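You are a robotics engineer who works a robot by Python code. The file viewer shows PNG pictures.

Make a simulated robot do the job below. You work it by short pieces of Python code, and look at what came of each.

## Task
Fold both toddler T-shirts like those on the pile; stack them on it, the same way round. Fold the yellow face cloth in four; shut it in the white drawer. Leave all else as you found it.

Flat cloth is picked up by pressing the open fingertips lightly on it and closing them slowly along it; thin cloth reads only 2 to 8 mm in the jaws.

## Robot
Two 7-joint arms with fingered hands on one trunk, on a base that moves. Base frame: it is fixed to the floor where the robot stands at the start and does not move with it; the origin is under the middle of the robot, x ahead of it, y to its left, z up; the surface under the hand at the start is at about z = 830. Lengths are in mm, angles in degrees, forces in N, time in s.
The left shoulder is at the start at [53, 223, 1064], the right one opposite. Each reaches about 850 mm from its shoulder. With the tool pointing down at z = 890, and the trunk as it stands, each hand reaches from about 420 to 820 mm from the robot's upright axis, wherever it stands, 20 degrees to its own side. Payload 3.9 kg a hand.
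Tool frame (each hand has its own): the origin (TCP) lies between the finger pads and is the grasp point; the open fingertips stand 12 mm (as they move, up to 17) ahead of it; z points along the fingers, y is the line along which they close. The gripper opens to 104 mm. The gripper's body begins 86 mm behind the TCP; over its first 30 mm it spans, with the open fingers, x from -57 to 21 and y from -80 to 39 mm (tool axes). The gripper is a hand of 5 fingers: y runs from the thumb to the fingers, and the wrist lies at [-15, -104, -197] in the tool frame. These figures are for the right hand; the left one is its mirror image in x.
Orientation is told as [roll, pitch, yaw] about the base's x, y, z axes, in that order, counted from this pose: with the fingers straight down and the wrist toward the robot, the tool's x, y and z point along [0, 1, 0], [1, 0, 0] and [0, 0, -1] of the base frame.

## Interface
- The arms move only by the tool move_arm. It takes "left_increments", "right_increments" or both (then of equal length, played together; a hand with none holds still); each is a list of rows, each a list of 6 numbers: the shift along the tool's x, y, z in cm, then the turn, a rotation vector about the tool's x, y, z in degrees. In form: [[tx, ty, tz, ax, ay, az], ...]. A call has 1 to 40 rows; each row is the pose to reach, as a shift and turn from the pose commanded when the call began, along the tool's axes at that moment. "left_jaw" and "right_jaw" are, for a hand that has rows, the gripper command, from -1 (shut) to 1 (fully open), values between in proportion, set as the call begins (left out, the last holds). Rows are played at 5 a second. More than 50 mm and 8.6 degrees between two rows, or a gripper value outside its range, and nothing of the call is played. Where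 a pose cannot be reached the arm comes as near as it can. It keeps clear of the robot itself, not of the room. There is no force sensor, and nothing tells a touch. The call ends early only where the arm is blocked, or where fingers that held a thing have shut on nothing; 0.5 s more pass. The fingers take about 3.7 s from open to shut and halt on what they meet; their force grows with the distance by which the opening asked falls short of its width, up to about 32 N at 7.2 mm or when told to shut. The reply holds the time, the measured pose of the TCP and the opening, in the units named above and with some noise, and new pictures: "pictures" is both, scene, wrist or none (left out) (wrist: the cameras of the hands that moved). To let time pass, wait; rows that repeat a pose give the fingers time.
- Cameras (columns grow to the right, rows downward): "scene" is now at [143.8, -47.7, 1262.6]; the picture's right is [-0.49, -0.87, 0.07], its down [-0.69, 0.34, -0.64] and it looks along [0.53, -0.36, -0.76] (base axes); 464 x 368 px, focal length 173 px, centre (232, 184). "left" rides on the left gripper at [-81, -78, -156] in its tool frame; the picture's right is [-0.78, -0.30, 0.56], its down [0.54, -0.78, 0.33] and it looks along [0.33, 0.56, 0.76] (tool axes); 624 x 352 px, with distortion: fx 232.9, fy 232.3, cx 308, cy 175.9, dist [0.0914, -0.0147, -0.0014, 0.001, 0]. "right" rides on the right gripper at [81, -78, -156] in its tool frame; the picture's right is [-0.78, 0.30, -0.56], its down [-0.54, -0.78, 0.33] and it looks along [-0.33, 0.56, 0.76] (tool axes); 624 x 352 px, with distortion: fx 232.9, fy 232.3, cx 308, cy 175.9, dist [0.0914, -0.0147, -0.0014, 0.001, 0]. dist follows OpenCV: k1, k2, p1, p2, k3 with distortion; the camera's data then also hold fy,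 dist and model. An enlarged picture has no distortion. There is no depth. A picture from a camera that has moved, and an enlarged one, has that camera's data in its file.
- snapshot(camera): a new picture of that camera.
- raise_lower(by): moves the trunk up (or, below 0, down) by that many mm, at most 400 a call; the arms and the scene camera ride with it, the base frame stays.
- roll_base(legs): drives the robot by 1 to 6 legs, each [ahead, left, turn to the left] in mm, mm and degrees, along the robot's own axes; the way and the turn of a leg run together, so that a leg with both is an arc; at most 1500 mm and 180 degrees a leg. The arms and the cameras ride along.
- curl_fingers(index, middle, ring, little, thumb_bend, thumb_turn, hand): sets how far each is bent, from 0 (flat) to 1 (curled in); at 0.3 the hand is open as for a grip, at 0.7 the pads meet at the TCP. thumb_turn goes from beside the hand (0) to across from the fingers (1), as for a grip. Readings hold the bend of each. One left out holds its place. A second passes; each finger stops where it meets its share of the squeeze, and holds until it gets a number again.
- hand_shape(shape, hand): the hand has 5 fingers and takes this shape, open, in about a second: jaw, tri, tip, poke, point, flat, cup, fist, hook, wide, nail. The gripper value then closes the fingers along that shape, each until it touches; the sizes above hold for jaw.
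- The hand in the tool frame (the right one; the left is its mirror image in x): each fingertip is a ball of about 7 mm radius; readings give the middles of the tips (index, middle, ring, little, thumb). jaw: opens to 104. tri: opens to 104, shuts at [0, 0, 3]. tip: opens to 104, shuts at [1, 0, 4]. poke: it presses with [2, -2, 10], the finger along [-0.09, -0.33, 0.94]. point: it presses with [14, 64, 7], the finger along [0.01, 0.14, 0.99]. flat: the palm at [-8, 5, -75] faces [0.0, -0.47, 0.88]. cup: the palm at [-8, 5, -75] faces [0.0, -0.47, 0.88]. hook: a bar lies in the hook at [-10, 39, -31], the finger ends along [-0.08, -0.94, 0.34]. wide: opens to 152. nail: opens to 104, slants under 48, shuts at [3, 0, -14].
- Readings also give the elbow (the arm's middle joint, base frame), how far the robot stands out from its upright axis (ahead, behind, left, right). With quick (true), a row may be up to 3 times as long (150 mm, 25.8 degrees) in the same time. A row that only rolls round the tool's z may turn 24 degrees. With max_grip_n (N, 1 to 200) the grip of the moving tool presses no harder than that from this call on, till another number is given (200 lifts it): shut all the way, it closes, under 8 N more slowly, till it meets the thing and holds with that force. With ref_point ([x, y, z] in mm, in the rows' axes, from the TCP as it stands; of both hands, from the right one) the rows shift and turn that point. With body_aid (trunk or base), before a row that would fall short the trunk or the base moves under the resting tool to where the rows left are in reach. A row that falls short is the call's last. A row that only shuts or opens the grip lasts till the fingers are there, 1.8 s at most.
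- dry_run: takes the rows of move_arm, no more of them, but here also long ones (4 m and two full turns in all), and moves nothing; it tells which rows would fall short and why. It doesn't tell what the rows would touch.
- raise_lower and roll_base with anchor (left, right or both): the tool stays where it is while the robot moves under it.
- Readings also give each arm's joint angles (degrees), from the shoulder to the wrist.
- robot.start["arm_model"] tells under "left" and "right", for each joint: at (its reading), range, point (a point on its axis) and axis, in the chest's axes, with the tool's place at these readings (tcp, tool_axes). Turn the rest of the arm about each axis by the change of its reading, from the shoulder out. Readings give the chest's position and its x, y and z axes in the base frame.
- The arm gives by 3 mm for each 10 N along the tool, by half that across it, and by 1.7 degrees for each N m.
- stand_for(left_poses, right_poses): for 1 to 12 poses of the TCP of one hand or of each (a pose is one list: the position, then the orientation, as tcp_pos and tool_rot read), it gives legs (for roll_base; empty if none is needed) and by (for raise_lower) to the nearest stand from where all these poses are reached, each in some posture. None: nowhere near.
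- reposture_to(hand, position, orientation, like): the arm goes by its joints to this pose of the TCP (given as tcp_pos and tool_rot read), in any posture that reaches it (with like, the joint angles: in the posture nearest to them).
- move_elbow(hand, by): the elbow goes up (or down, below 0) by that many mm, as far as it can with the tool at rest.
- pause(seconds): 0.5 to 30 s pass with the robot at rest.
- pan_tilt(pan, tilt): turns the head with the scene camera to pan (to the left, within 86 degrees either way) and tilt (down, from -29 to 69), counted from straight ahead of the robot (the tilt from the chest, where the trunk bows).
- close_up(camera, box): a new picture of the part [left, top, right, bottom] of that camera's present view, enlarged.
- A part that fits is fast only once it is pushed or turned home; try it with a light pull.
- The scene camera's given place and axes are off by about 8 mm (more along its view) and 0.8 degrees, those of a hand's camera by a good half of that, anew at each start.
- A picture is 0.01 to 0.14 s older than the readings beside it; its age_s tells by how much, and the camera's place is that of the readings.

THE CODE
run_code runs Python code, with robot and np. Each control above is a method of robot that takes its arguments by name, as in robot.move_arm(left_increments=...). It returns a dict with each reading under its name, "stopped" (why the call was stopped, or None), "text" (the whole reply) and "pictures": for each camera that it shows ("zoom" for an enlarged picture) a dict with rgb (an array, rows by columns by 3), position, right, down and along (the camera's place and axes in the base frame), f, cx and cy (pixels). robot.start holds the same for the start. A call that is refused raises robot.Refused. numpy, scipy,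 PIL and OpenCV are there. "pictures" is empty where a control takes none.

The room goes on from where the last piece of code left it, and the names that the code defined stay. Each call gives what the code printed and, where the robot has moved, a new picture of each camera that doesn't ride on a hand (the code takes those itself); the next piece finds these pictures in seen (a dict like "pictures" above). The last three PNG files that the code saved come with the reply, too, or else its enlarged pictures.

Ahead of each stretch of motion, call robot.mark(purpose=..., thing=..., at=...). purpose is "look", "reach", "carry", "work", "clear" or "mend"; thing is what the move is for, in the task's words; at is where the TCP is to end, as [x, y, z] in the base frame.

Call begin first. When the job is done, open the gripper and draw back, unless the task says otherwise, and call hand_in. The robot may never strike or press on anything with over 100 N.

Request:
begin()

```text
The code runs in /workdir/runs/start0.
t: 0.0
left_tcp_pos: [552.4, -17.2, 1055.2]
left_tool_rot: [0.0, 0.0, 0.1]
left_opening: 103.8
left_shape: jaw
left_bend: [0.3, 0.3, 0.3, 0.3, 0.3, 0.97]
left_fingertips: [[-5.8, 57.5, 2.7], [11.4, 59.0, 3.8], [27.9, 59.9, 0.1], [43.1, 56.8, -19.4], [-0.4, -59.2, 1.2]]
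left_joint angles: [112.8, 12.1, -74.2, 85.3, 66.6, -98.1, 68.5]
left_elbow: [366.0, 273.0, 1149.0]
right_tcp_pos: [363.7, -454.0, 1043.1]
right_tool_rot: [0.2, 0.1, 0.1]
right_opening: 103.8
right_shape: jaw
right_bend: [0.3, 0.3, 0.3, 0.3, 0.3, 0.97]
right_fingertips: [[6.1, 57.9, 3.5], [-10.9, 59.3, 4.7], [-27.6, 59.2, -0.1], [-43.1, 57.3, -18.4], [-0.2, -58.9, 1.6]]
right_joint angles: [51.3, 118.8, -24.7, 116.6, 110.3, -62.6, 13.7]
right_elbow: [-36.0, -514.0, 1187.0]
trunk travel left (down, up): [-187.0, 205.0]
robot x, y, heading: [-0.2, 0.3, -0.3]
stands out: [630.0, 420.0, 340.0, 590.0]
chest position: [14.3, -2.1, 1069.4]
chest axes: [[0.9887, 0.0003, -0.1502], [0.0, 1.0, 0.002], [0.1502, -0.002, 0.9886]]
head pan, tilt: [-29.7, 42.5]
at 0 s; pictures: scene
```

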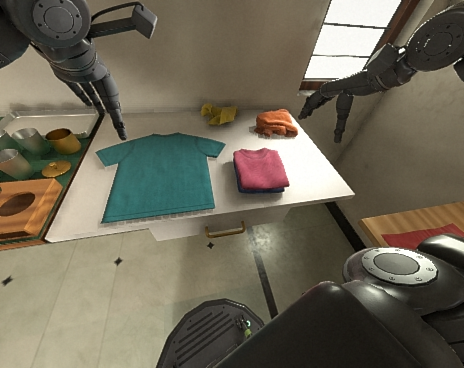

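```python
import numpy as np, cv2
from PIL import Image
print(robot.start.keys())
print(robot.start['arm_model'])
s=robot.snapshot(camera='scene')
p=s['pictures']['scene']
print({k:v for k,v in p.items() if k!='rgb'})
Image.fromarray(p['rgb']).resize((464*3,368*3),Image.LANCZOS).save('a.png')
r=robot.close_up(camera='scene',box=[80,90,240,240])
Image.fromarray(r['pictures']['zoom']['rgb']).save('b.png')
print({k:v for k,v in r['pictures']['zoom'].items() if k!='rgb'}, r['pictures']['zoom']['rgb'].shape)
r=robot.close_up(camera='scene',box=[190,90,330,210])
Image.fromarray(r['pictures']['zoom']['rgb']).save('c.png')
```

```text
dict_keys(['stopped', 'text', 't', 'left_tcp_pos', 'left_tool_rot', 'left_opening', 'left_shape', 'left_bend', 'left_fingertips', 'left_joint angles', 'left_elbow', 'right_tcp_pos', 'right_tool_rot', 'right_opening', 'right_shape', 'right_bend', 'right_fingertips', 'right_joint angles', 'right_elbow', 'trunk travel left (down, up)', 'robot x, y, heading', 'stands out', 'chest position', 'chest axes', 'head pan, tilt', 'pictures', 'arm_model'])
{'left': {'at': [112.78, 12.09, -74.18, 85.33, 66.64, -98.08, 68.55], 'range': [[-66.0, 170.0], [-23.0, 147.0], [-147.0, 147.0], [2.0, 144.0], [-164.0, 164.0], [-115.0, 115.0], [-172.0, 172.0]], 'point': [[39.0, 155.7, 0.2], [39.0, 225.2, 0.1], [127.6, 245.8, 37.3], [335.9, 275.1, 130.8], [368.5, 191.8, 172.8], [400.0, 2.7, 247.0], [439.3, 2.5, 208.6]], 'axis': [[-0.0003, -1.0, 0.002], [-0.388, 0.0019, 0.9217], [-0.9013, -0.2099, -0.3789], [0.4258, -0.2683, -0.8641], [-0.1529, 0.9199, -0.361], [-0.6499, -0.3688, -0.6646], [-0.7156, 0.0023, 0.6985]], 'slides': [False, False, False, False, False, False, False], 'tcp': [533.0, -13.0, 67.9], 'tool_axes': [[-0.0007, 1.0, -0.004], [0.9885, 0.0013, 0.1511], [0.1511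, -0.0039, -0.9885]]}, 'right': {'at': [51.31, 118.78, -24.72, 116.61, 110.28, -62.62, 13.74], 'range': [[-66.0, 170.0], [-23.0, 147.0], [-147.0, 147.0], [2.0, 144.0], [-164.0, 164.0], [-115.0, 115.0], [-172.0, 172.0]], 'point': [[38.9, -151.4, 0.8], [38.9, -220.9, 0.9], [1.9, -307.0, 30.7], [-67.3, -511.8, 109.6], [23.7, -508.7, 147.8], [215.3, -464.9, 208.4], [254.6, -464.9, 170.0]], 'axis': [[-0.0003, -1.0, 0.002], [-0.6244, -0.0014, -0.7811], [-0.3763, -0.8758, 0.3023], [-0.3607, 0.439, 0.8229], [0.9316, 0.2129, 0.2947], [0.168, -0.971, 0.1703], [0.7147, 0.0009, -0.6994]], 'slides': [False, False, False, False, False, False, False], 'tcp': [348.1, -449.8, 29.1], 'tool_axes': [[-0.002, 1.0, -0.0006], [0.9887, 0.002, 0.1499], [0.1499, -0.0003, -0.9887]]}}
{'position': array([ 143.8,  -47.7, 1262.6]), 'right': array([-0.4903, -0.8685,  0.0728]), 'down': array([-0.6906,  0.3362, -0.6403]), 'along': array([ 0.5316, -0.3642, -0.7646]), 'f': 172.6, 'cx': 232.0, 'cy': 184.0, 'age_s': 0.04}
{'position': array([ 143.8,  -47.7, 1262.6]), 'right': array([-0.4903, -0.8685,  0.0728]), 'down': array([-0.6906,  0.3362, -0.6403]), 'along': array([ 0.5316, -0.3642, -0.7646]), 'f': 423.5, 'cx': 408.6, 'cy': 230.6, 'age_s': 0.04} (368, 464, 3)
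at 0 s; pictures: a.png, b.png, c.png
```

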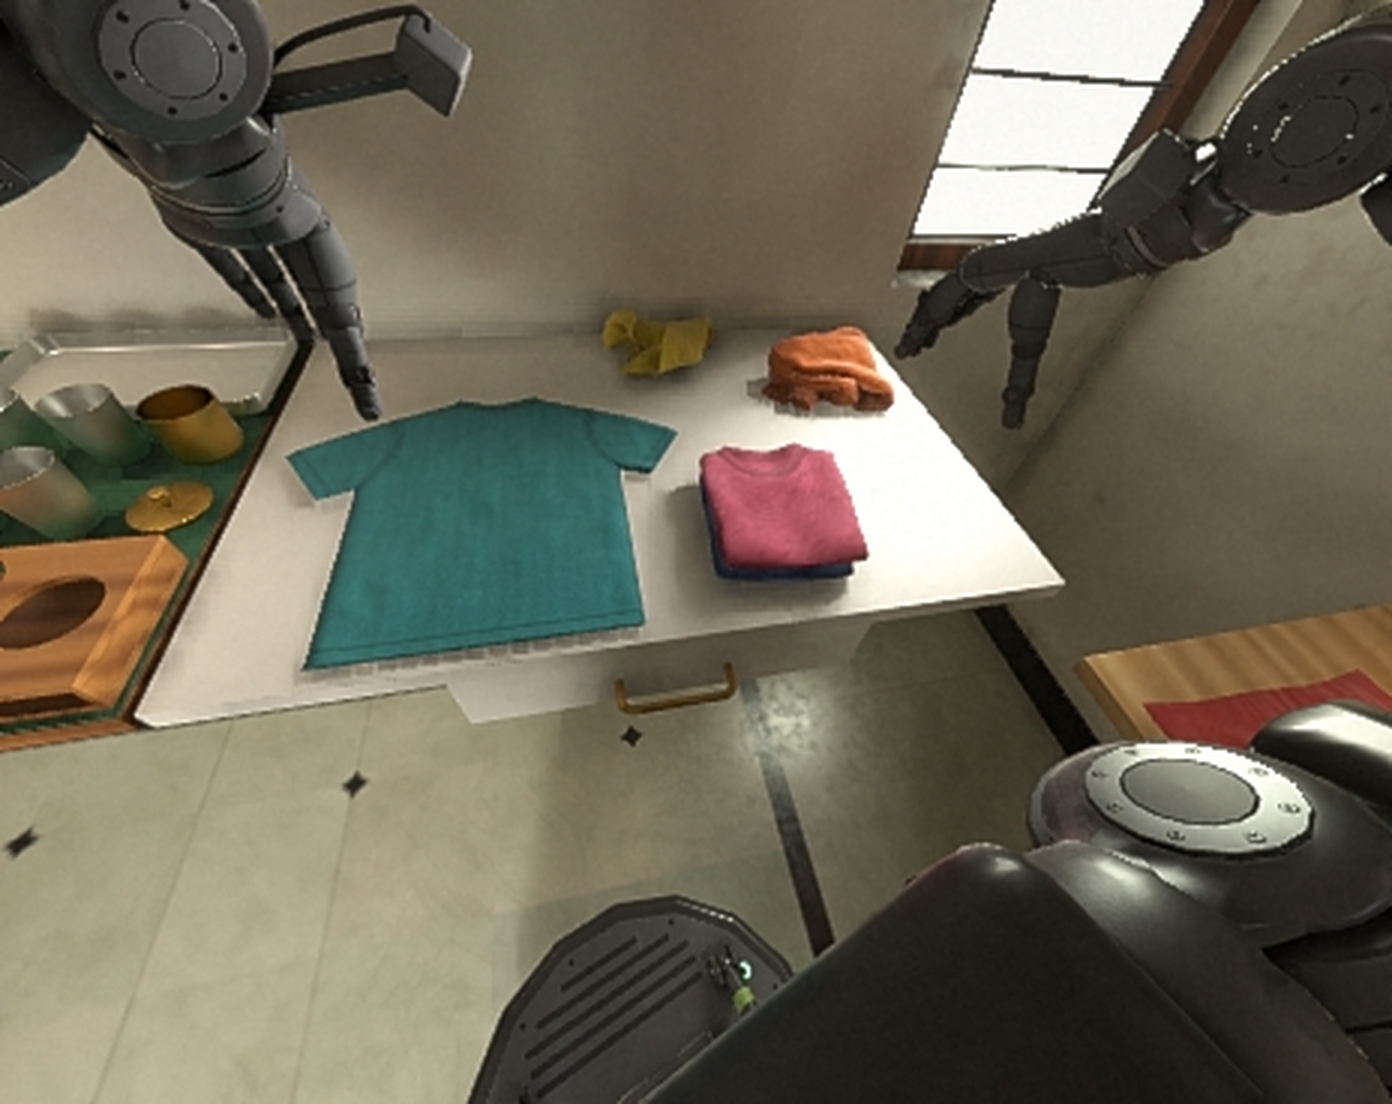

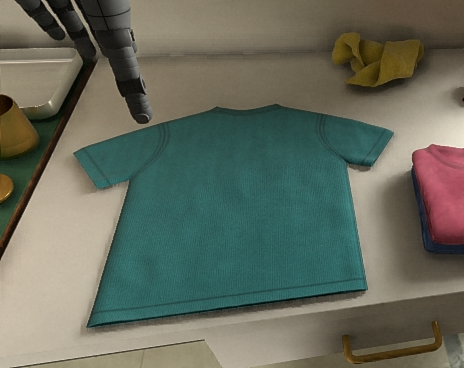

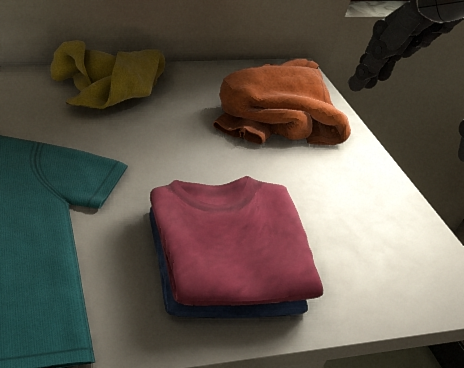

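```python
def zoom(box,name,cam='scene',scale=2):
    r=robot.close_up(camera=cam,box=box)
    p=r['pictures']['zoom']
    im=Image.fromarray(p['rgb'])
    im.resize((im.width*scale,im.height*scale),Image.LANCZOS).save(name)
    return p
p1=zoom([222,138,300,200],'a.png')
p2=zoom([242,95,312,150],'b.png')
p3=zoom([188,90,250,140],'c.png')
```

```text
at 0 s; pictures: a.png, b.png, c.png
```

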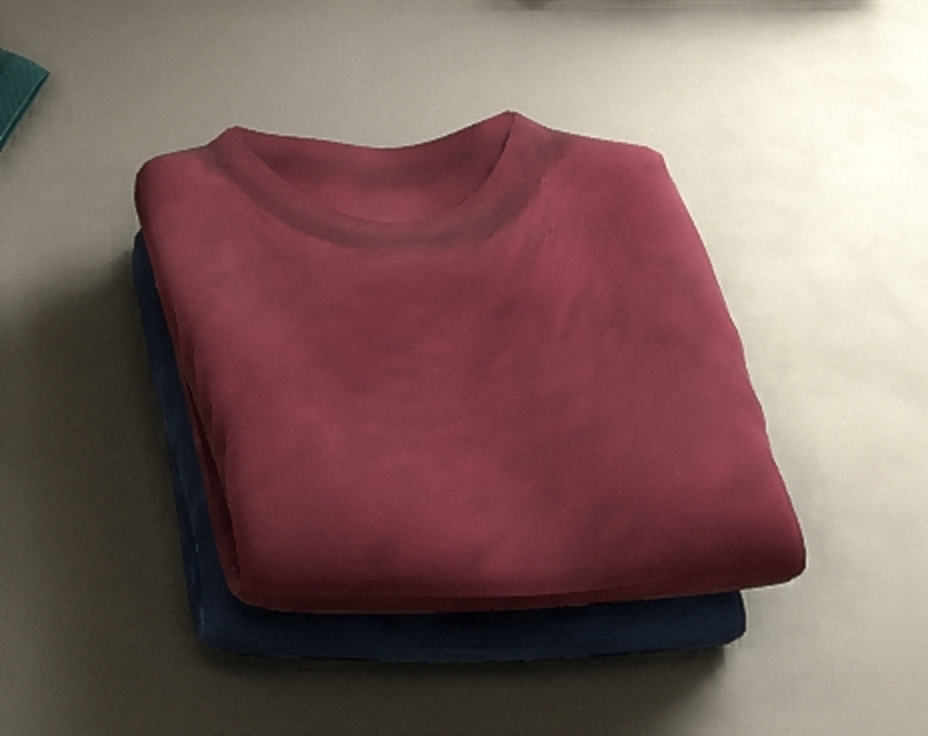

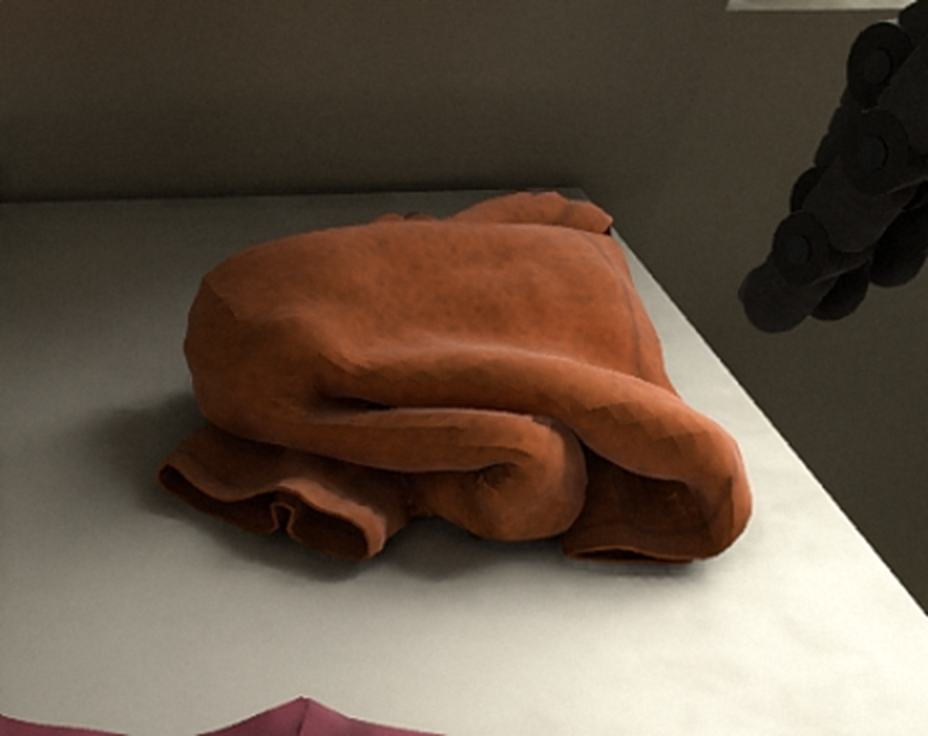

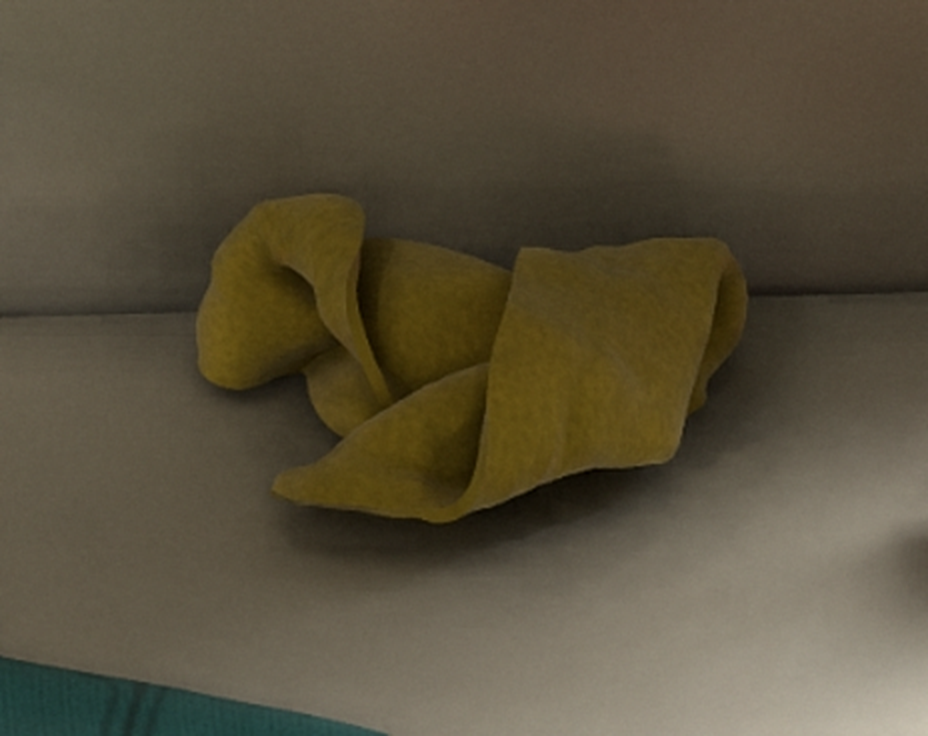

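```python
def ray(p,u,v):
    if 'dist' in p and p['dist'] is not None:
        K=np.array([[p['f'],0,p['cx']],[0,p.get('fy',p['f']),p['cy']],[0,0,1.]])
        xy=cv2.undistortPoints(np.array([[[u,v]]],float),K,np.array(p['dist'],float))[0,0]
    else:
        xy=((u-p['cx'])/p['f'],(v-p['cy'])/p['f'])
    d=np.array(p['along'])+xy[0]*np.array(p['right'])+xy[1]*np.array(p['down'])
    return np.array(p['position'],float),d/np.linalg.norm(d)
def onz(p,u,v,z=830):
    o,d=ray(p,u,v); return o+d*(z-o[2])/d[2]
def proj(p,P):
    P=np.asarray(P,float); d=P-np.array(p['position'])
    zz=d@np.array(p['along']); x=d@np.array(p['right'])/zz; y=d@np.array(p['down'])/zz
    if 'dist' in p and p['dist'] is not None:
        k1,k2,p1,p2,k3=p['dist']; r2=x*x+y*y; k=1+k1*r2+k2*r2*r2+k3*r2**3
        bad=r2>4.0
        x,y=x*k+2*p1*x*y+p2*(r2+2*x*x), y*k+p1*(r2+2*y*y)+2*p2*x*y
        x=np.where(bad,1e3,x)
    u=p['cx']+p['f']*x; v=p['cy']+p.get('fy',p['f'])*y
    u=np.where(zz>1,u,-1e4)
    return np.stack([u,v],-1)
def tri(obs):
    A=np.zeros((3,3));b=np.zeros(3);rs=[]
    for p,u,v in obs:
        o,d=ray(p,u,v);M=np.eye(3)-np.outer(d,d);A+=M;b+=M@o;rs.append((o,M))
    X=np.linalg.solve(A,b)
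    return X,[round(float(np.linalg.norm(M@(X-o))),1) for o,M in rs]
def ortho(ps,xr,yr,z=830,s=1.0,name='o.png',grid=50,gain=1.0,marks=None):
    if isinstance(ps,dict): ps=[ps]
    xs=np.arange(xr[1],xr[0],-1/s); ys=np.arange(yr[1],yr[0],-1/s)
    Y,X=np.meshgrid(ys,xs); P=np.stack([X,Y,np.full_like(X,z)],-1)
    out=np.zeros(X.shape+(3,),np.uint8)
    for p in ps:
        uv=proj(p,P).astype(np.float32); h,w=p['rgb'].shape[:2]
        im=cv2.remap(np.ascontiguousarray(p['rgb']),uv[...,0],uv[...,1],cv2.INTER_CUBIC)
        m=(uv[...,0]>=1)&(uv[...,0]<w-2)&(uv[...,1]>=1)&(uv[...,1]<h-2)
        out[m]=im[m]
    out=np.clip(out*float(gain),0,255).astype(np.uint8)
    if grid:
        ov=out.copy()
        for x in np.arange(np.ceil(xr[0]/grid)*grid,xr[1],grid):
            r=int(round((xr[1]-x)*s)); cv2.line(ov,(0,r),(out.shape[1],r),(255,255,255),1)
        for y in np.arange(np.ceil(yr[0]/grid)*grid,yr[1],grid):
            c=int(round((yr[1]-y)*s)); cv2.line(ov,(c,0),(c,out.shape[0]),(255,255,255),1)
        out=cv2.addWeighted(ov,0.25,out,0.75,0)
        for x in np.arange(np.ceil(xr[0]/grid)*grid,xr[1],grid):
            r=int(round((xr[1]-x)*s)); cv2.putText(out,str(int(x)),(2,r-2),0,0.4,(255,255,0),1)
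        for y in np.arange(np.ceil(yr[0]/grid)*grid,yr[1],grid):
            c=int(round((yr[1]-y)*s)); cv2.putText(out,str(int(y)),(c+2,12),0,0.4,(255,255,0),1)
    for m in marks or []:
        cv2.circle(out,(int((yr[1]-m[1])*s),int((xr[1]-m[0])*s)),4,(255,0,0),1)
    if name: Image.fromarray(out).save(name)
    return out
def snap(cam): return robot.snapshot(camera=cam)['pictures'][cam]
def zm(box,cam='scene'): return robot.close_up(camera=cam,box=box)['pictures']['zoom']
def show(p,name,scale=2,gain=1.0):
    im=Image.fromarray(np.clip(p['rgb']*float(gain),0,255).astype(np.uint8)); im.resize((int(im.width*scale),int(im.height*scale)),Image.LANCZOS).save(name)
S0=snap('scene')
Z0=[zm([30,95,210,245]),zm([190,90,370,240])]
ortho([S0]+Z0,(0,1000),(-950,450),s=1.0,name='a.png')
L0=snap('left');R0=snap('right')
print({k:v for k,v in L0.items() if k!='rgb'})
show(L0,'b.png');show(R0,'c.png')
```

```text
{'position': array([ 474.5,  -98.8, 1211.2]), 'right': array([-0.2944, -0.7771, -0.5562]), 'down': array([-0.7777,  0.5332, -0.3331]), 'along': array([ 0.5554,  0.3344, -0.7614]), 'f': 232.9, 'cx': 308.0, 'cy': 175.9, 'fy': 232.3, 'dist': array([ 0.0914, -0.0147, -0.0014,  0.001 ,  0.    ]), 'model': 'radial', 'age_s': 0.032}
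at 0 s; pictures: a.png, b.png, c.png
```

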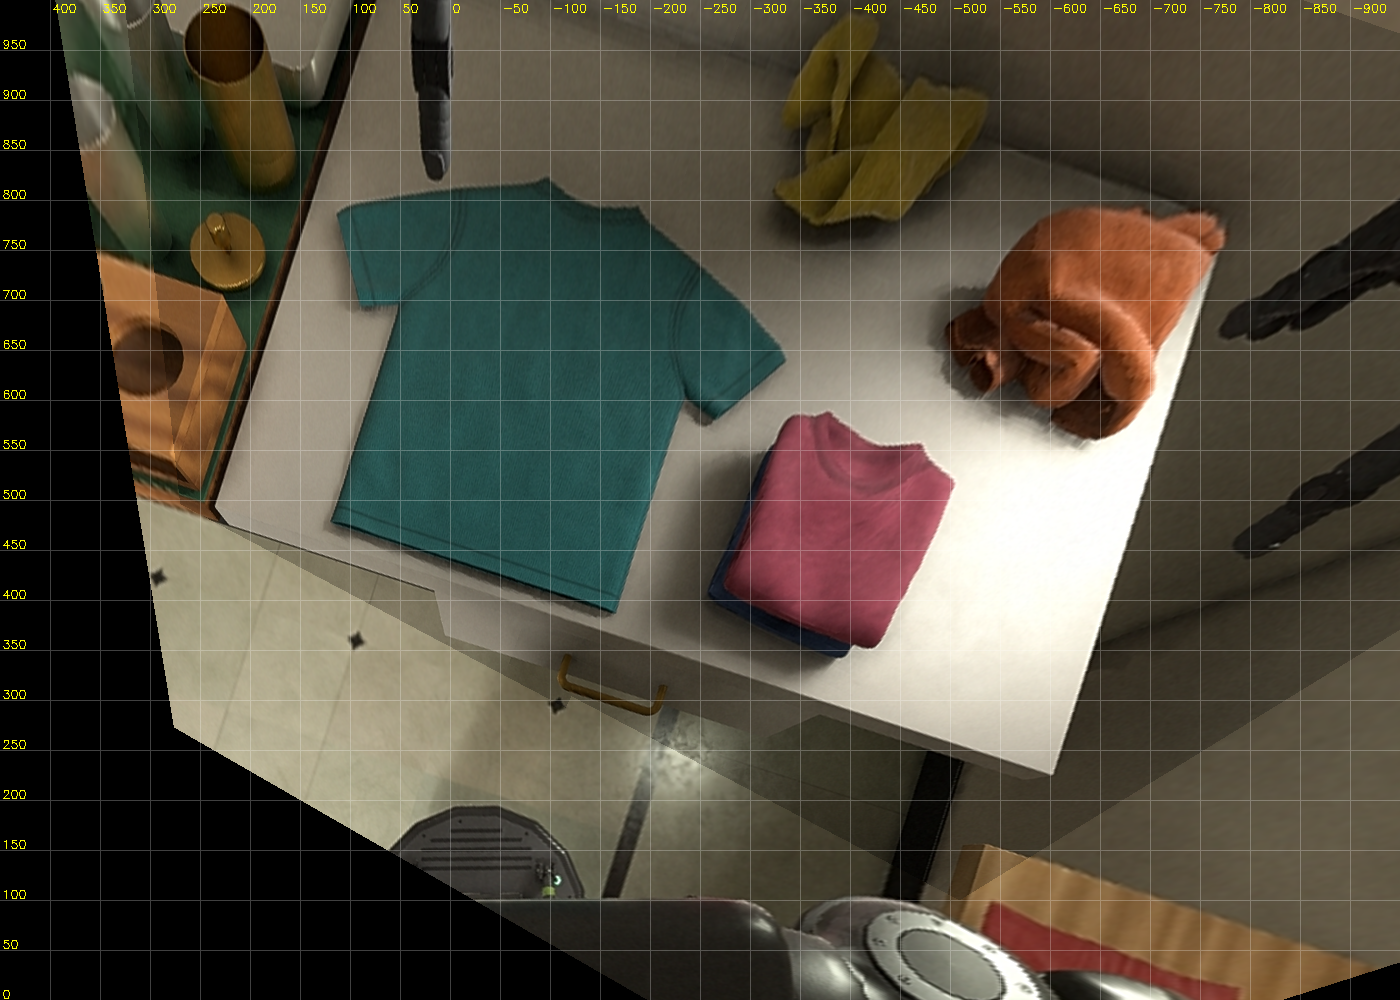

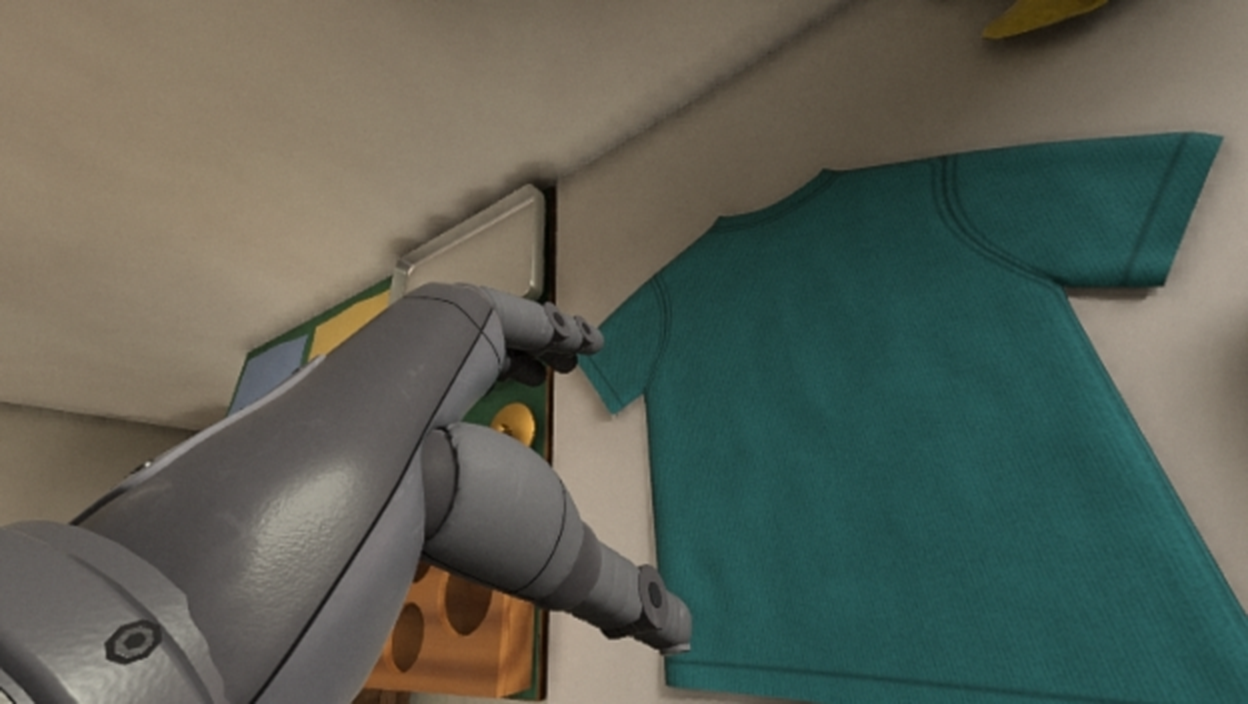

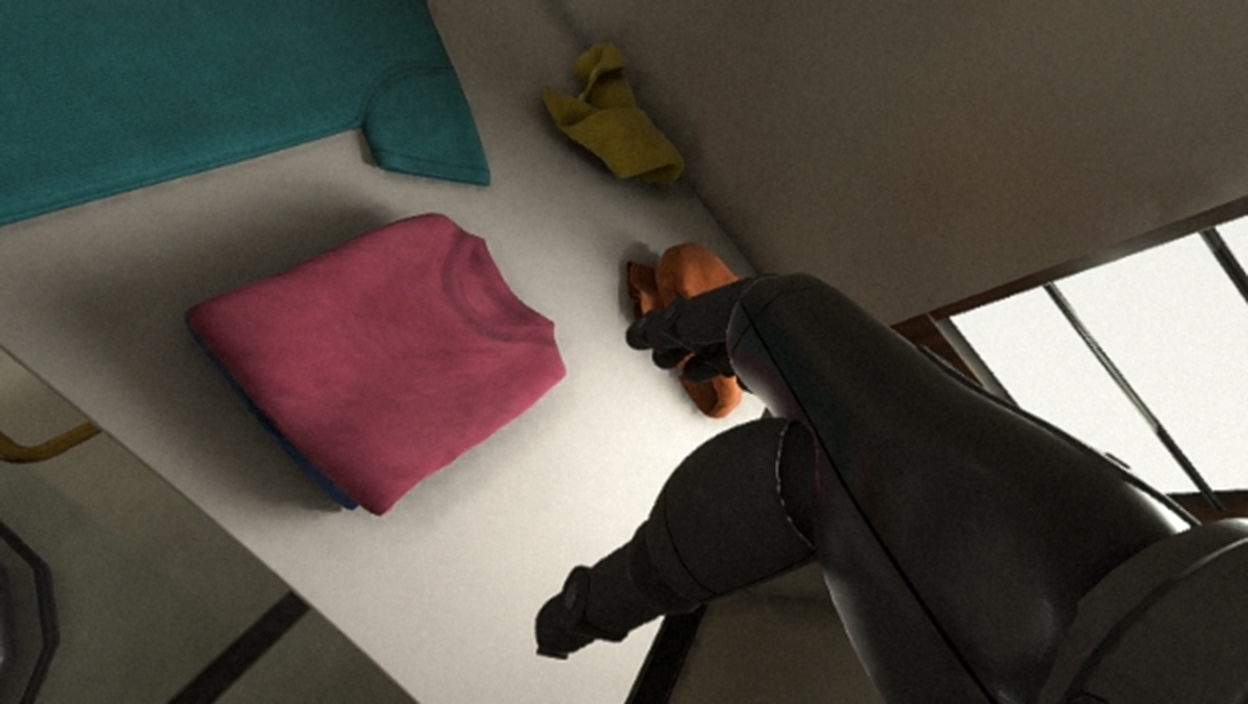

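```python
ortho(L0,(350,1000),(-550,300),s=1.4,name='a.png')
ortho(R0,(200,950),(-750,0),s=1.4,name='b.png')
ortho([S0]+Z0,(200,1000),(-600,300),s=1.4,name='c.png')
```

```text
at 0 s; pictures: a.png, b.png, c.png
```

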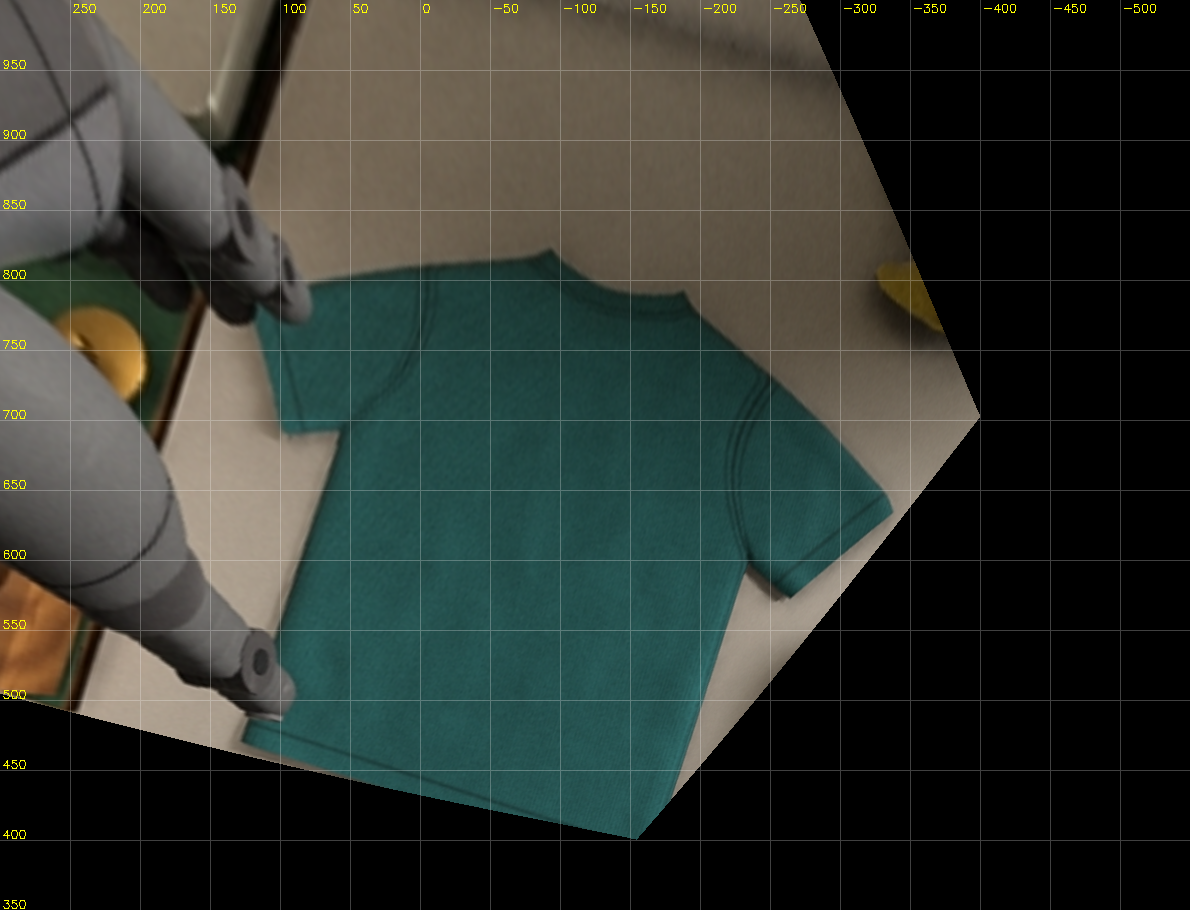

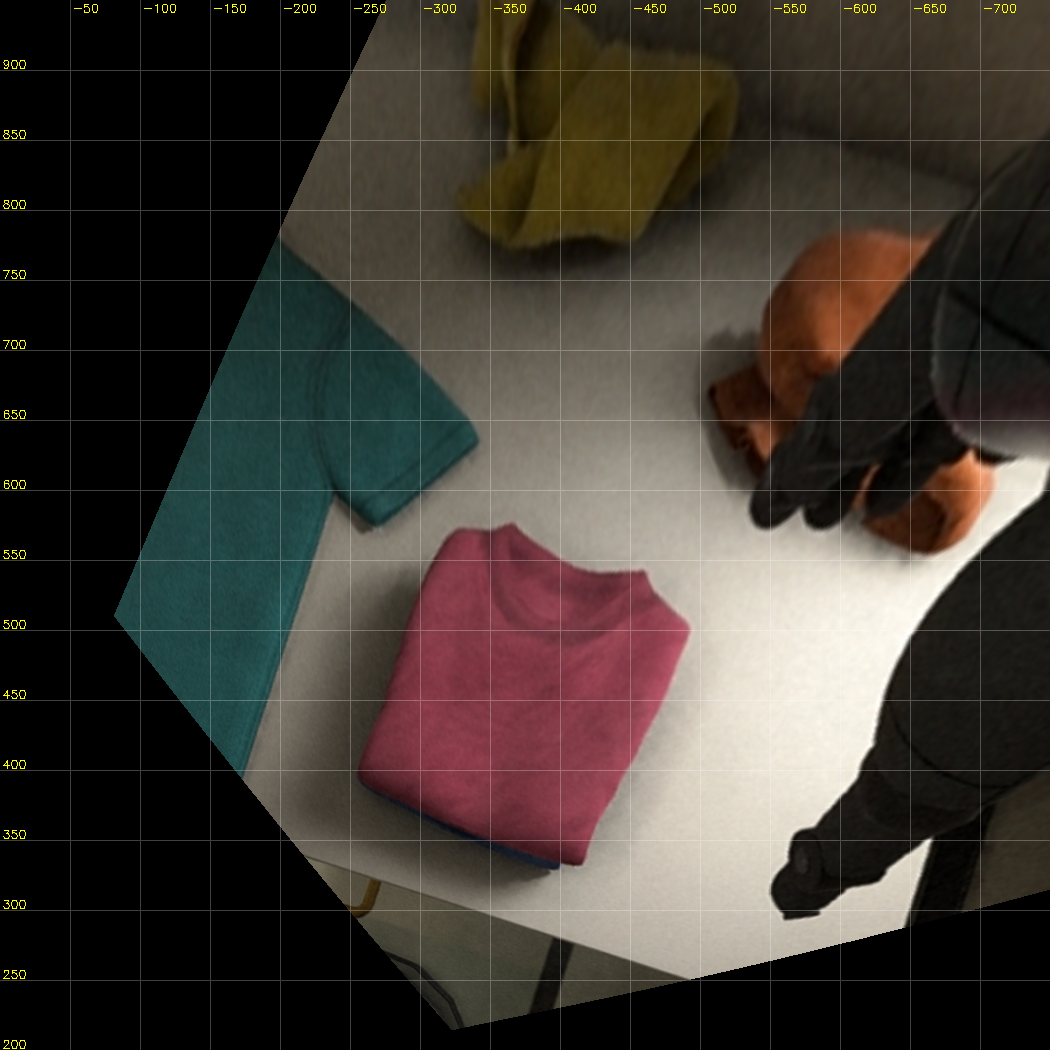

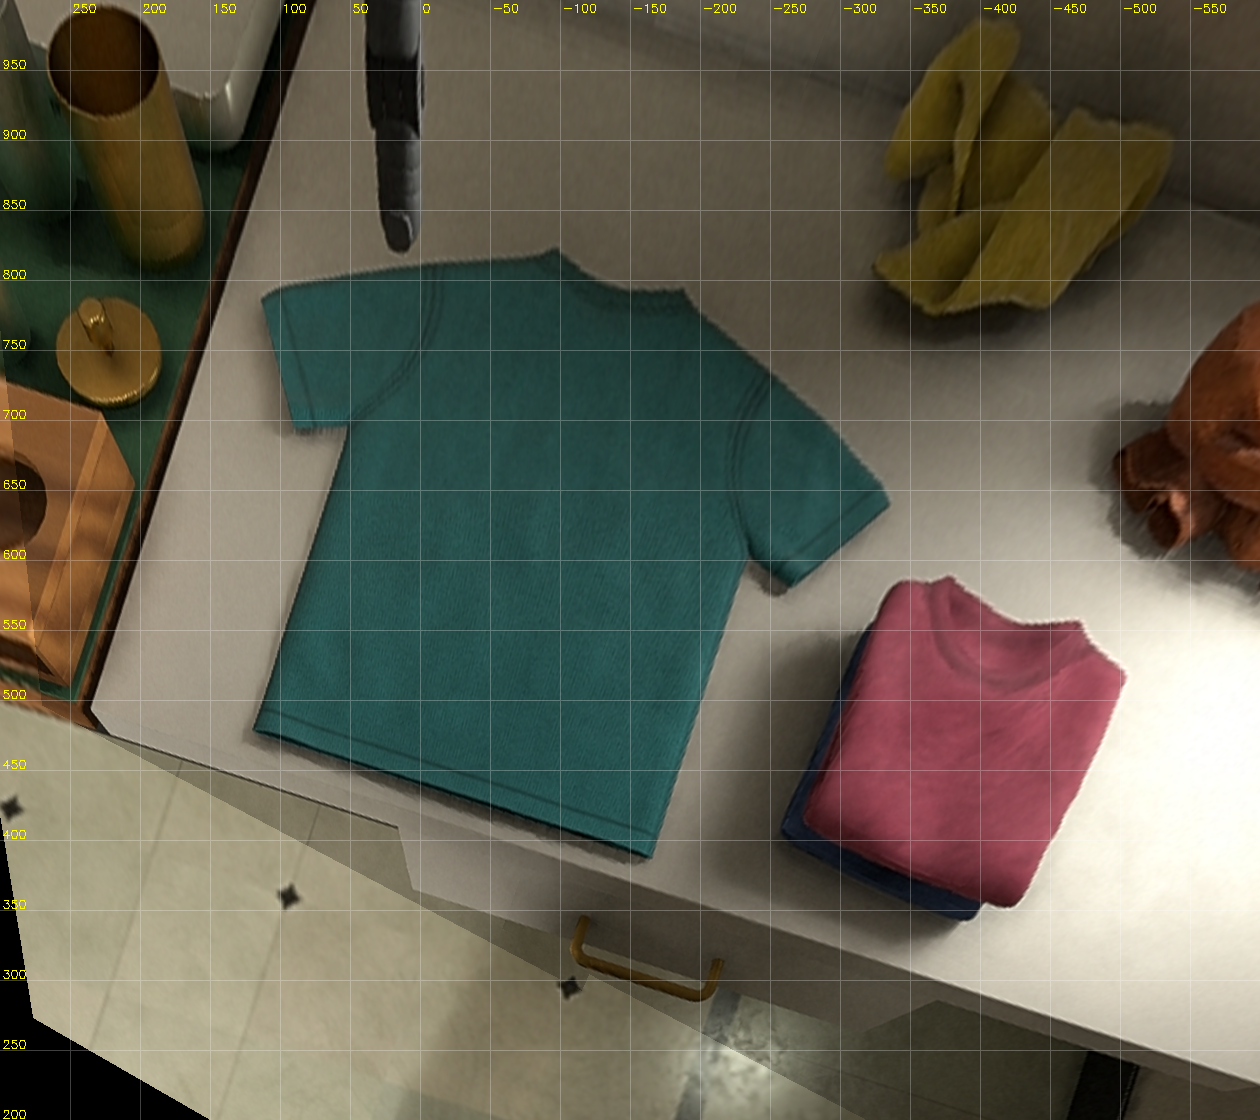

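```python
def tri2(obs):
    A=np.zeros((3,3));b=np.zeros(3);rs=[]
    for p,pt in obs:
        o=np.array(p['position'],float);d=np.array([pt[0],pt[1],830 if len(pt)<3 else pt[2]])-o;d/=np.linalg.norm(d);M=np.eye(3)-np.outer(d,d);A+=M;b+=M@o;rs.append((o,M))
    X=np.linalg.solve(A,b)
    return X,[round(float(np.linalg.norm(M@(X-o))),1) for o,M in rs]
cS=lambda c,r:(1000-r/1.4,300-c/1.4)
cR=lambda c,r:(950-r/1.4,0-c/1.4)
cL=lambda c,r:(1000-r/1.4,300-c/1.4)
TH=np.radians(-17.5)
RT=np.array([[np.cos(TH),-np.sin(TH),0],[np.sin(TH),np.cos(TH),0],[0,0,1]])
def T2B(p): return RT@np.asarray(p,float)
def B2T(p): return RT.T@np.asarray(p,float)
for n,obs in dict(neckL=[(S0,cS(949,577)),(R0,cR(513,523))],neckR=[(S0,cS(1081,622)),(R0,cR(645,571))],shR=[(S0,cS(1126,675)),(R0,cR(689,628))],
  nearR=[(S0,cS(1018,905)),(R0,cR(583,863))],nearL=[(S0,cS(805,824)),(R0,cR(359,772))],shL=[(S0,cS(897,582)),(R0,cR(454,530))],
  slv=[(S0,cS(889,504)),(R0,cR(479,439)),(L0,cL(893,512))],armpit=[(S0,cS(748,541)),(R0,cR(332,490)),(L0,cL(746,560))],
  tneckL=[(S0,cS(557,248)),(L0,cL(552,249))],tneckR=[(S0,cS(684,289)),(L0,cL(684,291))],hemL=[(S0,cS(254,729)),(L0,cL(242,741))],
  ytip=[(S0,cS(873,266)),(R0,cR(459,202)),(L0,cL(877,272))]).items():
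    X,e=tri2(obs);print(n,X.round(),B2T(X).round(),e)
for n,c in dict(tabL=(92,708),hemR=(652,856),hemL=(254,729),slL=(262,298),slL2=(295,430),apL=(350,425),slR2=(793,586),edge2=(1260,1080),wall=(1200,215),wall2=(650,35)).items():
    print(n,B2T(list(cS(*c))+[830]).round())
print(B2T([225,-603,830]),B2T([490,237,830]))
```

```text
neckL [ 569. -366.  845.] [ 652. -178.  845.] [3.0, 3.0]
neckR [ 536. -456.  845.] [ 649. -274.  845.] [3.9, 3.9]
shR [ 497. -486.  847.] [ 620. -314.  847.] [5.0, 5.0]
nearR [ 337. -411.  851.] [ 445. -291.  851.] [6.8, 6.8]
nearL [ 394. -263.  854.] [ 455. -132.  854.] [2.6, 2.6]
shL [ 559. -326.  851.] [ 631. -143.  851.] [3.0, 3.0]
slv [ 638. -339.  828.] [ 711. -131.  828.] [4.5, 2.8, 3.1]
armpit [ 602. -234.  832.] [645. -42. 832.] [6.4, 4.6, 3.2]
tneckL [819. -96. 833.] [810. 155. 833.] [1.7, 1.7]
tneckR [ 790. -188.  832.] [810.  58. 832.] [0.1, 0.1]
hemL [470. 116. 844.] [414. 252. 844.] [2.6, 2.6]
ytip [ 809. -326.  829.] [870. -68. 829.] [3.2, 1.4, 2.0]
tabL [401. 372. 830.]
hemR [420. -41. 830.]
hemL [421. 257. 830.]
slL [717. 344. 830.]
slL2 [634. 293. 830.]
apL [649. 257. 830.]
slR2 [635. -79. 830.]
edge2 [ 398. -503.  830.]
wall [ 975. -277.  830.]
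wall2 [979. 137. 830.]
[ 395.91191102 -507.43251641  830.        ] [396.05403138 373.37675908 830.        ]
at 0 s; pictures: none, as the robot has not moved
```

```python
from scipy.spatial.transform import Rotation as Rot, Slerp
from scipy.optimize import least_squares
from scipy.interpolate import PchipInterpolator
AM=robot.start['arm_model']
R0m=np.array([[0,1,0],[1,0,0],[0,0,-1.]]).T
def rpy2R(r): return Rot.from_euler('xyz',r,degrees=True).as_matrix()@R0m
def R2rpy(R): return Rot.from_matrix(R@R0m.T).as_euler('xyz',degrees=True)
def Rz(a): return Rot.from_euler('z',a,degrees=True).as_matrix()
def Ry(a): return Rot.from_euler('y',a,degrees=True).as_matrix()
def Rx(a): return Rot.from_euler('x',a,degrees=True).as_matrix()
def ori(yaw,fwd=0,side=0):
    # table frame. fwd>0: fingers point away from the wrist (toward tool +y); side>0: fingers point to tool +x
    return Rz(yaw)@Ry(-fwd)@Rx(side)@R0m
def fk(h,q):
    m=AM[h];R=np.eye(3);t=np.zeros(3);pts=[];axs=[]
    for i in range(7):
        a=np.array(m['axis'][i]);a=a/np.linalg.norm(a);p=np.array(m['point'][i])
        pts.append(R@p+t);axs.append(R@a)
        Ri=Rot.from_rotvec(a*np.radians(q[i]-m['at'][i])).as_matrix()
        t=R@(p-Ri@p)+t;R=R@Ri
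    return R@np.array(m['tcp'])+t,R@np.array(m['tool_axes']).T,np.array(pts),np.array(axs)
def ik(h,P,R,chest,q0,w=0.02,qref=None):
    cp,cR_=chest;Pc=cR_.T@(P-cp);Rc=cR_.T@R
    lo,hi=np.array(AM[h]['range']).T;lo=lo+3;hi=hi-3
    q=np.clip(np.array(q0,float),lo,hi);mid=(lo+hi)/2
    for it in range(60):
        p,r,pts,axs=fk(h,q)
        e=np.r_[Pc-p,Rot.from_matrix(Rc@r.T).as_rotvec()*200]
        J=np.vstack([np.cross(axs,p-pts).T,axs.T*200])*np.pi/180
        x=(q-mid)/((hi-lo)/2)
        g=-x**5*6
        free=np.ones(7,bool)
        for k in range(3):
            Jf=J*free
            Ji=Jf.T@np.linalg.inv(Jf@Jf.T+0.02*np.eye(6))
            dq=Ji@e+((np.eye(7)-Ji@Jf)@(g*free) if it<40 else 0)
            bad=((q<=lo+1e-6)&(dq<0))|((q>=hi-1e-6)&(dq>0))
            if not (bad&free).any():break
            free&=~bad
        dq*=min(1,15/max(1e-9,abs(dq).max()))
        q=np.clip(q+dq,lo,hi)
    p,r,pts,axs=fk(h,q)
    return q,np.linalg.norm(Pc-p),np.degrees(np.linalg.norm(Rot.from_matrix(Rc@r.T).as_rotvec())),(cR_@pts.T).T+cp
def chest_at(u,v,dz,pitch=8.6,yaw=0):
    return (np.array([u,v,0])+Rz(yaw)@np.array([14.3,0,1069.4+dz]),Rz(yaw)@Ry(pitch))
qL0=AM['left']['at'];qR0=AM['right']['at']
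for u0,dz in [(0,0),(0,100),(0,200),(-60,100),(-60,200)]:
    ch=chest_at(u0,70,dz);print('stand',u0,dz)
    for h,P,o in [('left',(685,315,842),ori(-70)),('left',(685,65,855),ori(-70,-30)),('right',(435,250,842),ori(85)),('right',(435,130,855),ori(85,30)),
                  ('right',(685,-100,842),ori(70)),('right',(685,150,855),ori(70,-30)),('left',(435,-35,842),ori(-85)),('left',(435,85,855),ori(-85,30))]:
        q,ep,er,pts=ik(h,np.array(P,float),o,ch,qL0 if h=='left' else qR0)
        print(' ',h,P,q.round(),round(ep,1),round(er,1),'elbow',pts[3].round())
```

```text
stand 0 0
  left (685, 315, 842) [ 90.  22. -61.  26.  98. -81. -71.] 0.0 0.0 elbow [ 361.  403. 1028.]
  left (685, 65, 855) [ 99. -17. -78.   5.  83. -83. -48.] 44.3 3.7 elbow [ 360.  178. 1070.]
  right (435, 250, 842) [-63. 144.  67. 122.  79. -18.  15.] 152.2 19.1 elbow [ 317. -328. 1145.]
  right (435, 130, 855) [ 55.  29. -51. 108.  87. -52. -31.] 0.0 0.0 elbow [ 274. -295.  869.]
  right (685, -100, 842) [-63. 144.  51.  71. 150. -37. -65.] 45.5 10.7 elbow [ 317. -331. 1140.]
  right (685, 150, 855) [-63. 144.  66.  95. 106. -30. -16.] 180.0 39.9 elbow [ 317. -328. 1144.]
  left (435, -35, 842) [ 85.  15. -79.  97.  82. -62.  -6.] 0.0 0.0 elbow [367. 361. 994.]
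  left (435, 85, 855) [ 64.  46. -63. 111. 108. -41. -43.] 0.0 0.0 elbow [257. 518. 936.]
stand 0 100
  left (685, 315, 842) [ 86.  13. -58.   5.  97. -75. -88.] 7.4 1.3 elbow [ 371.  351. 1104.]
  left (685, 65, 855) [ 90. -17. -80.   5.  82. -74. -49.] 50.4 3.7 elbow [ 357.  179. 1119.]
  right (435, 250, 842) [-63. 144.  58. 123.  73. -15.  15.] 198.6 14.6 elbow [ 317. -330. 1242.]
  right (435, 130, 855) [ 48.  30. -58. 100.  91. -42. -47.] 0.0 0.0 elbow [ 249. -298.  946.]
  right (685, -100, 842) [ 79.  12. -43.  23.  79. -74. -73.] 0.0 0.0 elbow [ 362. -208. 1070.]
  right (685, 150, 855) [-63. 144.  57. 101.  87. -23.   1.] 215.7 38.0 elbow [ 317. -330. 1242.]
  left (435, -35, 842) [ 76.  15. -84.  92.  75. -54. -11.] 0.0 0.0 elbow [ 351.  360. 1042.]
  left (435, 85, 855) [ 55.  43. -67. 103. 111. -37. -60.] 0.0 0.0 elbow [239. 506. 995.]
stand 0 200
  left (685, 315, 842) [ 77.  13. -64.   5. 107. -66. -94.] 27.2 1.3 elbow [ 356.  348. 1151.]
  left (685, 65, 855) [ 80. -17. -83.   5.  82. -65. -50.] 70.3 4.2 elbow [ 346.  182. 1168.]
  right (435, 250, 842) [ 58.  -1. -74.  71.  60. -55. -24.] 0.0 0.0 elbow [ 304. -125. 1055.]
  right (435, 130, 855) [ 42.  26. -60.  86. 101. -39. -69.] 0.0 0.0 elbow [ 227. -277. 1017.]
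  right (685, -100, 842) [ 76.   6. -42.   5.  82. -64. -88.] 19.7 0.9 elbow [ 361. -170. 1153.]
  right (685, 150, 855) [-63. 144.  47. 100.  94. -13.  -7.] 261.8 38.2 elbow [ 317. -331. 1339.]
  left (435, -35, 842) [ 68.  13. -89.  82.  72. -45. -19.] 0.0 0.0 elbow [ 331.  347. 1097.]
  left (435, 85, 855) [  82.   35. -121.   89.   20.   25.   42.] 0.0 0.0 elbow [ 315.  470. 1172.]
stand -60 100
  left (685, 315, 842) [ 83.  18. -65.  20. 102. -69. -79.] 52.8 3.7 elbow [ 300.  381. 1086.]
  left (685, 65, 855) [ 88.  -8. -81.  21.  80. -69. -42.] 89.0 9.6 elbow [ 309.  228. 1108.]
  right (435, 250, 842) [-63. 144.  58. 117.  92. -13.  -5.] 211.2 16.1 elbow [ 257. -330. 1242.]
  right (435, 130, 855) [ 50.  22. -50.  86.  95. -51. -56.] 0.0 0.0 elbow [ 207. -258.  940.]
  right (685, -100, 842) [-63. 144.  41.  77. 161. -19. -77.] 119.9 18.4 elbow [ 256. -333. 1237.]
  right (685, 150, 855) [-63. 144.  56.  94. 105. -19. -19.] 244.5 41.3 elbow [ 257. -330. 1241.]
  left (435, -35, 842) [ 76.  11. -80.  78.  82. -56. -24.] 0.0 0.0 elbow [ 296.  336. 1044.]
  left (435, 85, 855) [ 55.  35. -59.  88. 112. -48. -65.] 0.0 0.0 elbow [201. 469. 978.]
stand -60 200
  left (685, 315, 842) [ 74.  17. -65.  20. 105. -60. -85.] 78.2 4.3 elbow [ 285.  376. 1139.]
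  left (685, 65, 855) [ 80.  -8. -85.  21.  80. -58. -42.] 102.8 11.7 elbow [ 298.  232. 1160.]
  right (435, 250, 842) [-63. 144.  48. 114. -10.   7.  93.] 264.6 18.2 elbow [ 257. -331. 1339.]
  right (435, 130, 855) [ 44.  17. -51.  71. 101. -49. -76.] 0.0 0.0 elbow [ 189. -234. 1015.]
  right (685, -100, 842) [ 76.   4. -42.   5.  81. -61. -88.] 69.8 3.7 elbow [ 302. -161. 1155.]
  right (685, 150, 855) [-63. 144.  47.  96.  97. -11. -13.] 290.7 40.9 elbow [ 257. -331. 1339.]
  left (435, -35, 842) [ 68.   7. -83.  66.  81. -48. -35.] 0.0 0.0 elbow [ 276.  317. 1099.]
  left (435, 85, 855) [  82.   29. -119.   74.   13.   33.   52.] 0.0 0.0 elbow [ 271.  441. 1168.]
at 0 s; pictures: none, as the robot has not moved
```

```python
seeds={'left':[[80,15,-70,80,80,-60,-30],[60,40,-60,100,100,-40,-40]],'right':[[70,15,-70,80,80,-60,-30],[55,30,-55,100,90,-50,-40]]}
def ikb(h,P,R,ch):
    best=None
    for s in seeds[h]:
        r=ik(h,np.array(P,float),R,ch,s)
        if best is None or r[1]+3*r[2]<best[1]+3*best[2]-0.01: best=r
        if best[1]+3*best[2]<0.1:break
    return best
for u0,dz in [(70,0),(70,80),(110,80),(110,160)]:
    ch=chest_at(u0,107,dz);print('stand',u0,dz)
    for h,P,o in [('left',(685,315,842),ori(-65)),('left',(685,65,855),ori(-65,-25)),('right',(435,250,842),ori(80)),('right',(435,130,855),ori(80,30))]:
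        q,ep,er,pts=ikb(h,P,o,ch)
        print(' ',h,P,q.round(),round(ep,1),round(er,1),'elbow',pts[3].round(),'wrist',pts[5].round())
def poseB(P,R): return list(T2B(P).round(1))+list(R2rpy(RT@R).round(1))
r=robot.stand_for(left_poses=[poseB((685,315,842),ori(-65)),poseB((685,65,855),ori(-65,-25)),poseB((435,-35,842),ori(-80)),poseB((435,85,855),ori(-80,30))],
 right_poses=[poseB((435,250,842),ori(80)),poseB((435,130,855),ori(80,30)),poseB((685,-100,842),ori(65)),poseB((685,150,855),ori(65,-25))])
print(r['text'])
p=zoom([130,190,300,330],'a.png')
```

```text
stand 70 0
  left (685, 315, 842) [ 80.  39. -61.  70.  94. -72. -41.] 0.0 0.0 elbow [377. 526. 989.] wrist [ 654.  416. 1039.]
  left (685, 65, 855) [ 97. -12. -77.  25.  83. -84. -29.] 0.0 0.0 elbow [ 439.  245. 1060.] wrist [ 694.   82. 1078.]
  right (435, 250, 842) [ 82.  10. -78. 108.  67. -67.  16.] 0.0 0.0 elbow [ 436. -152.  975.] wrist [ 432.  145. 1039.]
  right (435, 130, 855) [ 53.  44. -57. 128.  76. -41. -14.] 0.0 0.0 elbow [ 304. -329.  895.] wrist [417. -59. 974.]
stand 70 80
  left (685, 315, 842) [ 72.  38. -60.  67.  92. -66. -47.] 0.0 0.0 elbow [ 369.  518. 1032.] wrist [ 654.  416. 1039.]
  left (685, 65, 855) [ 89. -14. -76.  21.  78. -77. -32.] 0.0 0.0 elbow [ 433.  234. 1099.] wrist [ 694.   82. 1078.]
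  right (435, 250, 842) [ 70.  10. -80. 105.  57. -64.  10.] 0.0 0.0 elbow [ 411. -154.  993.] wrist [ 432.  145. 1039.]
  right (435, 130, 855) [ 44.  43. -61. 121.  77. -33. -27.] 0.0 0.0 elbow [ 277. -326.  947.] wrist [417. -59. 974.]
stand 110 80
  left (685, 315, 842) [ 69.  44. -61.  80.  91. -64. -40.] 0.0 0.0 elbow [ 382.  549. 1030.] wrist [ 654.  416. 1039.]
  left (685, 65, 855) [ 88.  -2. -81.  49.  79. -78. -15.] 0.0 0.0 elbow [ 484.  300. 1085.] wrist [ 694.   82. 1078.]
  right (435, 250, 842) [ 69.  10. -82. 112.  52. -67.  18.] 0.0 0.0 elbow [ 447. -153.  985.] wrist [ 432.  145. 1039.]
  right (435, 130, 855) [ 41.  46. -63. 128.  67. -32. -18.] 0.0 0.0 elbow [ 301. -338.  948.] wrist [417. -59. 974.]
stand 110 160
  left (685, 315, 842) [ 62.  41. -61.  73.  90. -57. -48.] 0.0 0.0 elbow [ 377.  532. 1076.] wrist [ 654.  416. 1039.]
  left (685, 65, 855) [ 80.  -5. -80.  41.  73. -72. -20.] 0.0 0.0 elbow [ 471.  282. 1122.] wrist [ 694.   82. 1078.]
  right (435, 250, 842) [ 57.  11. -83. 105.  44. -61.  10.] 0.0 0.0 elbow [ 408. -156. 1011.] wrist [ 432.  145. 1039.]
  right (435, 130, 855) [ 36.  44. -68. 118.  74. -23. -36.] 0.0 0.0 elbow [ 284. -329. 1008.] wrist [417. -59. 974.]
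legs: [[300.0, -75.0, 0.0]]
by: 200.0
at 0 s; pictures: scene, a.png
```

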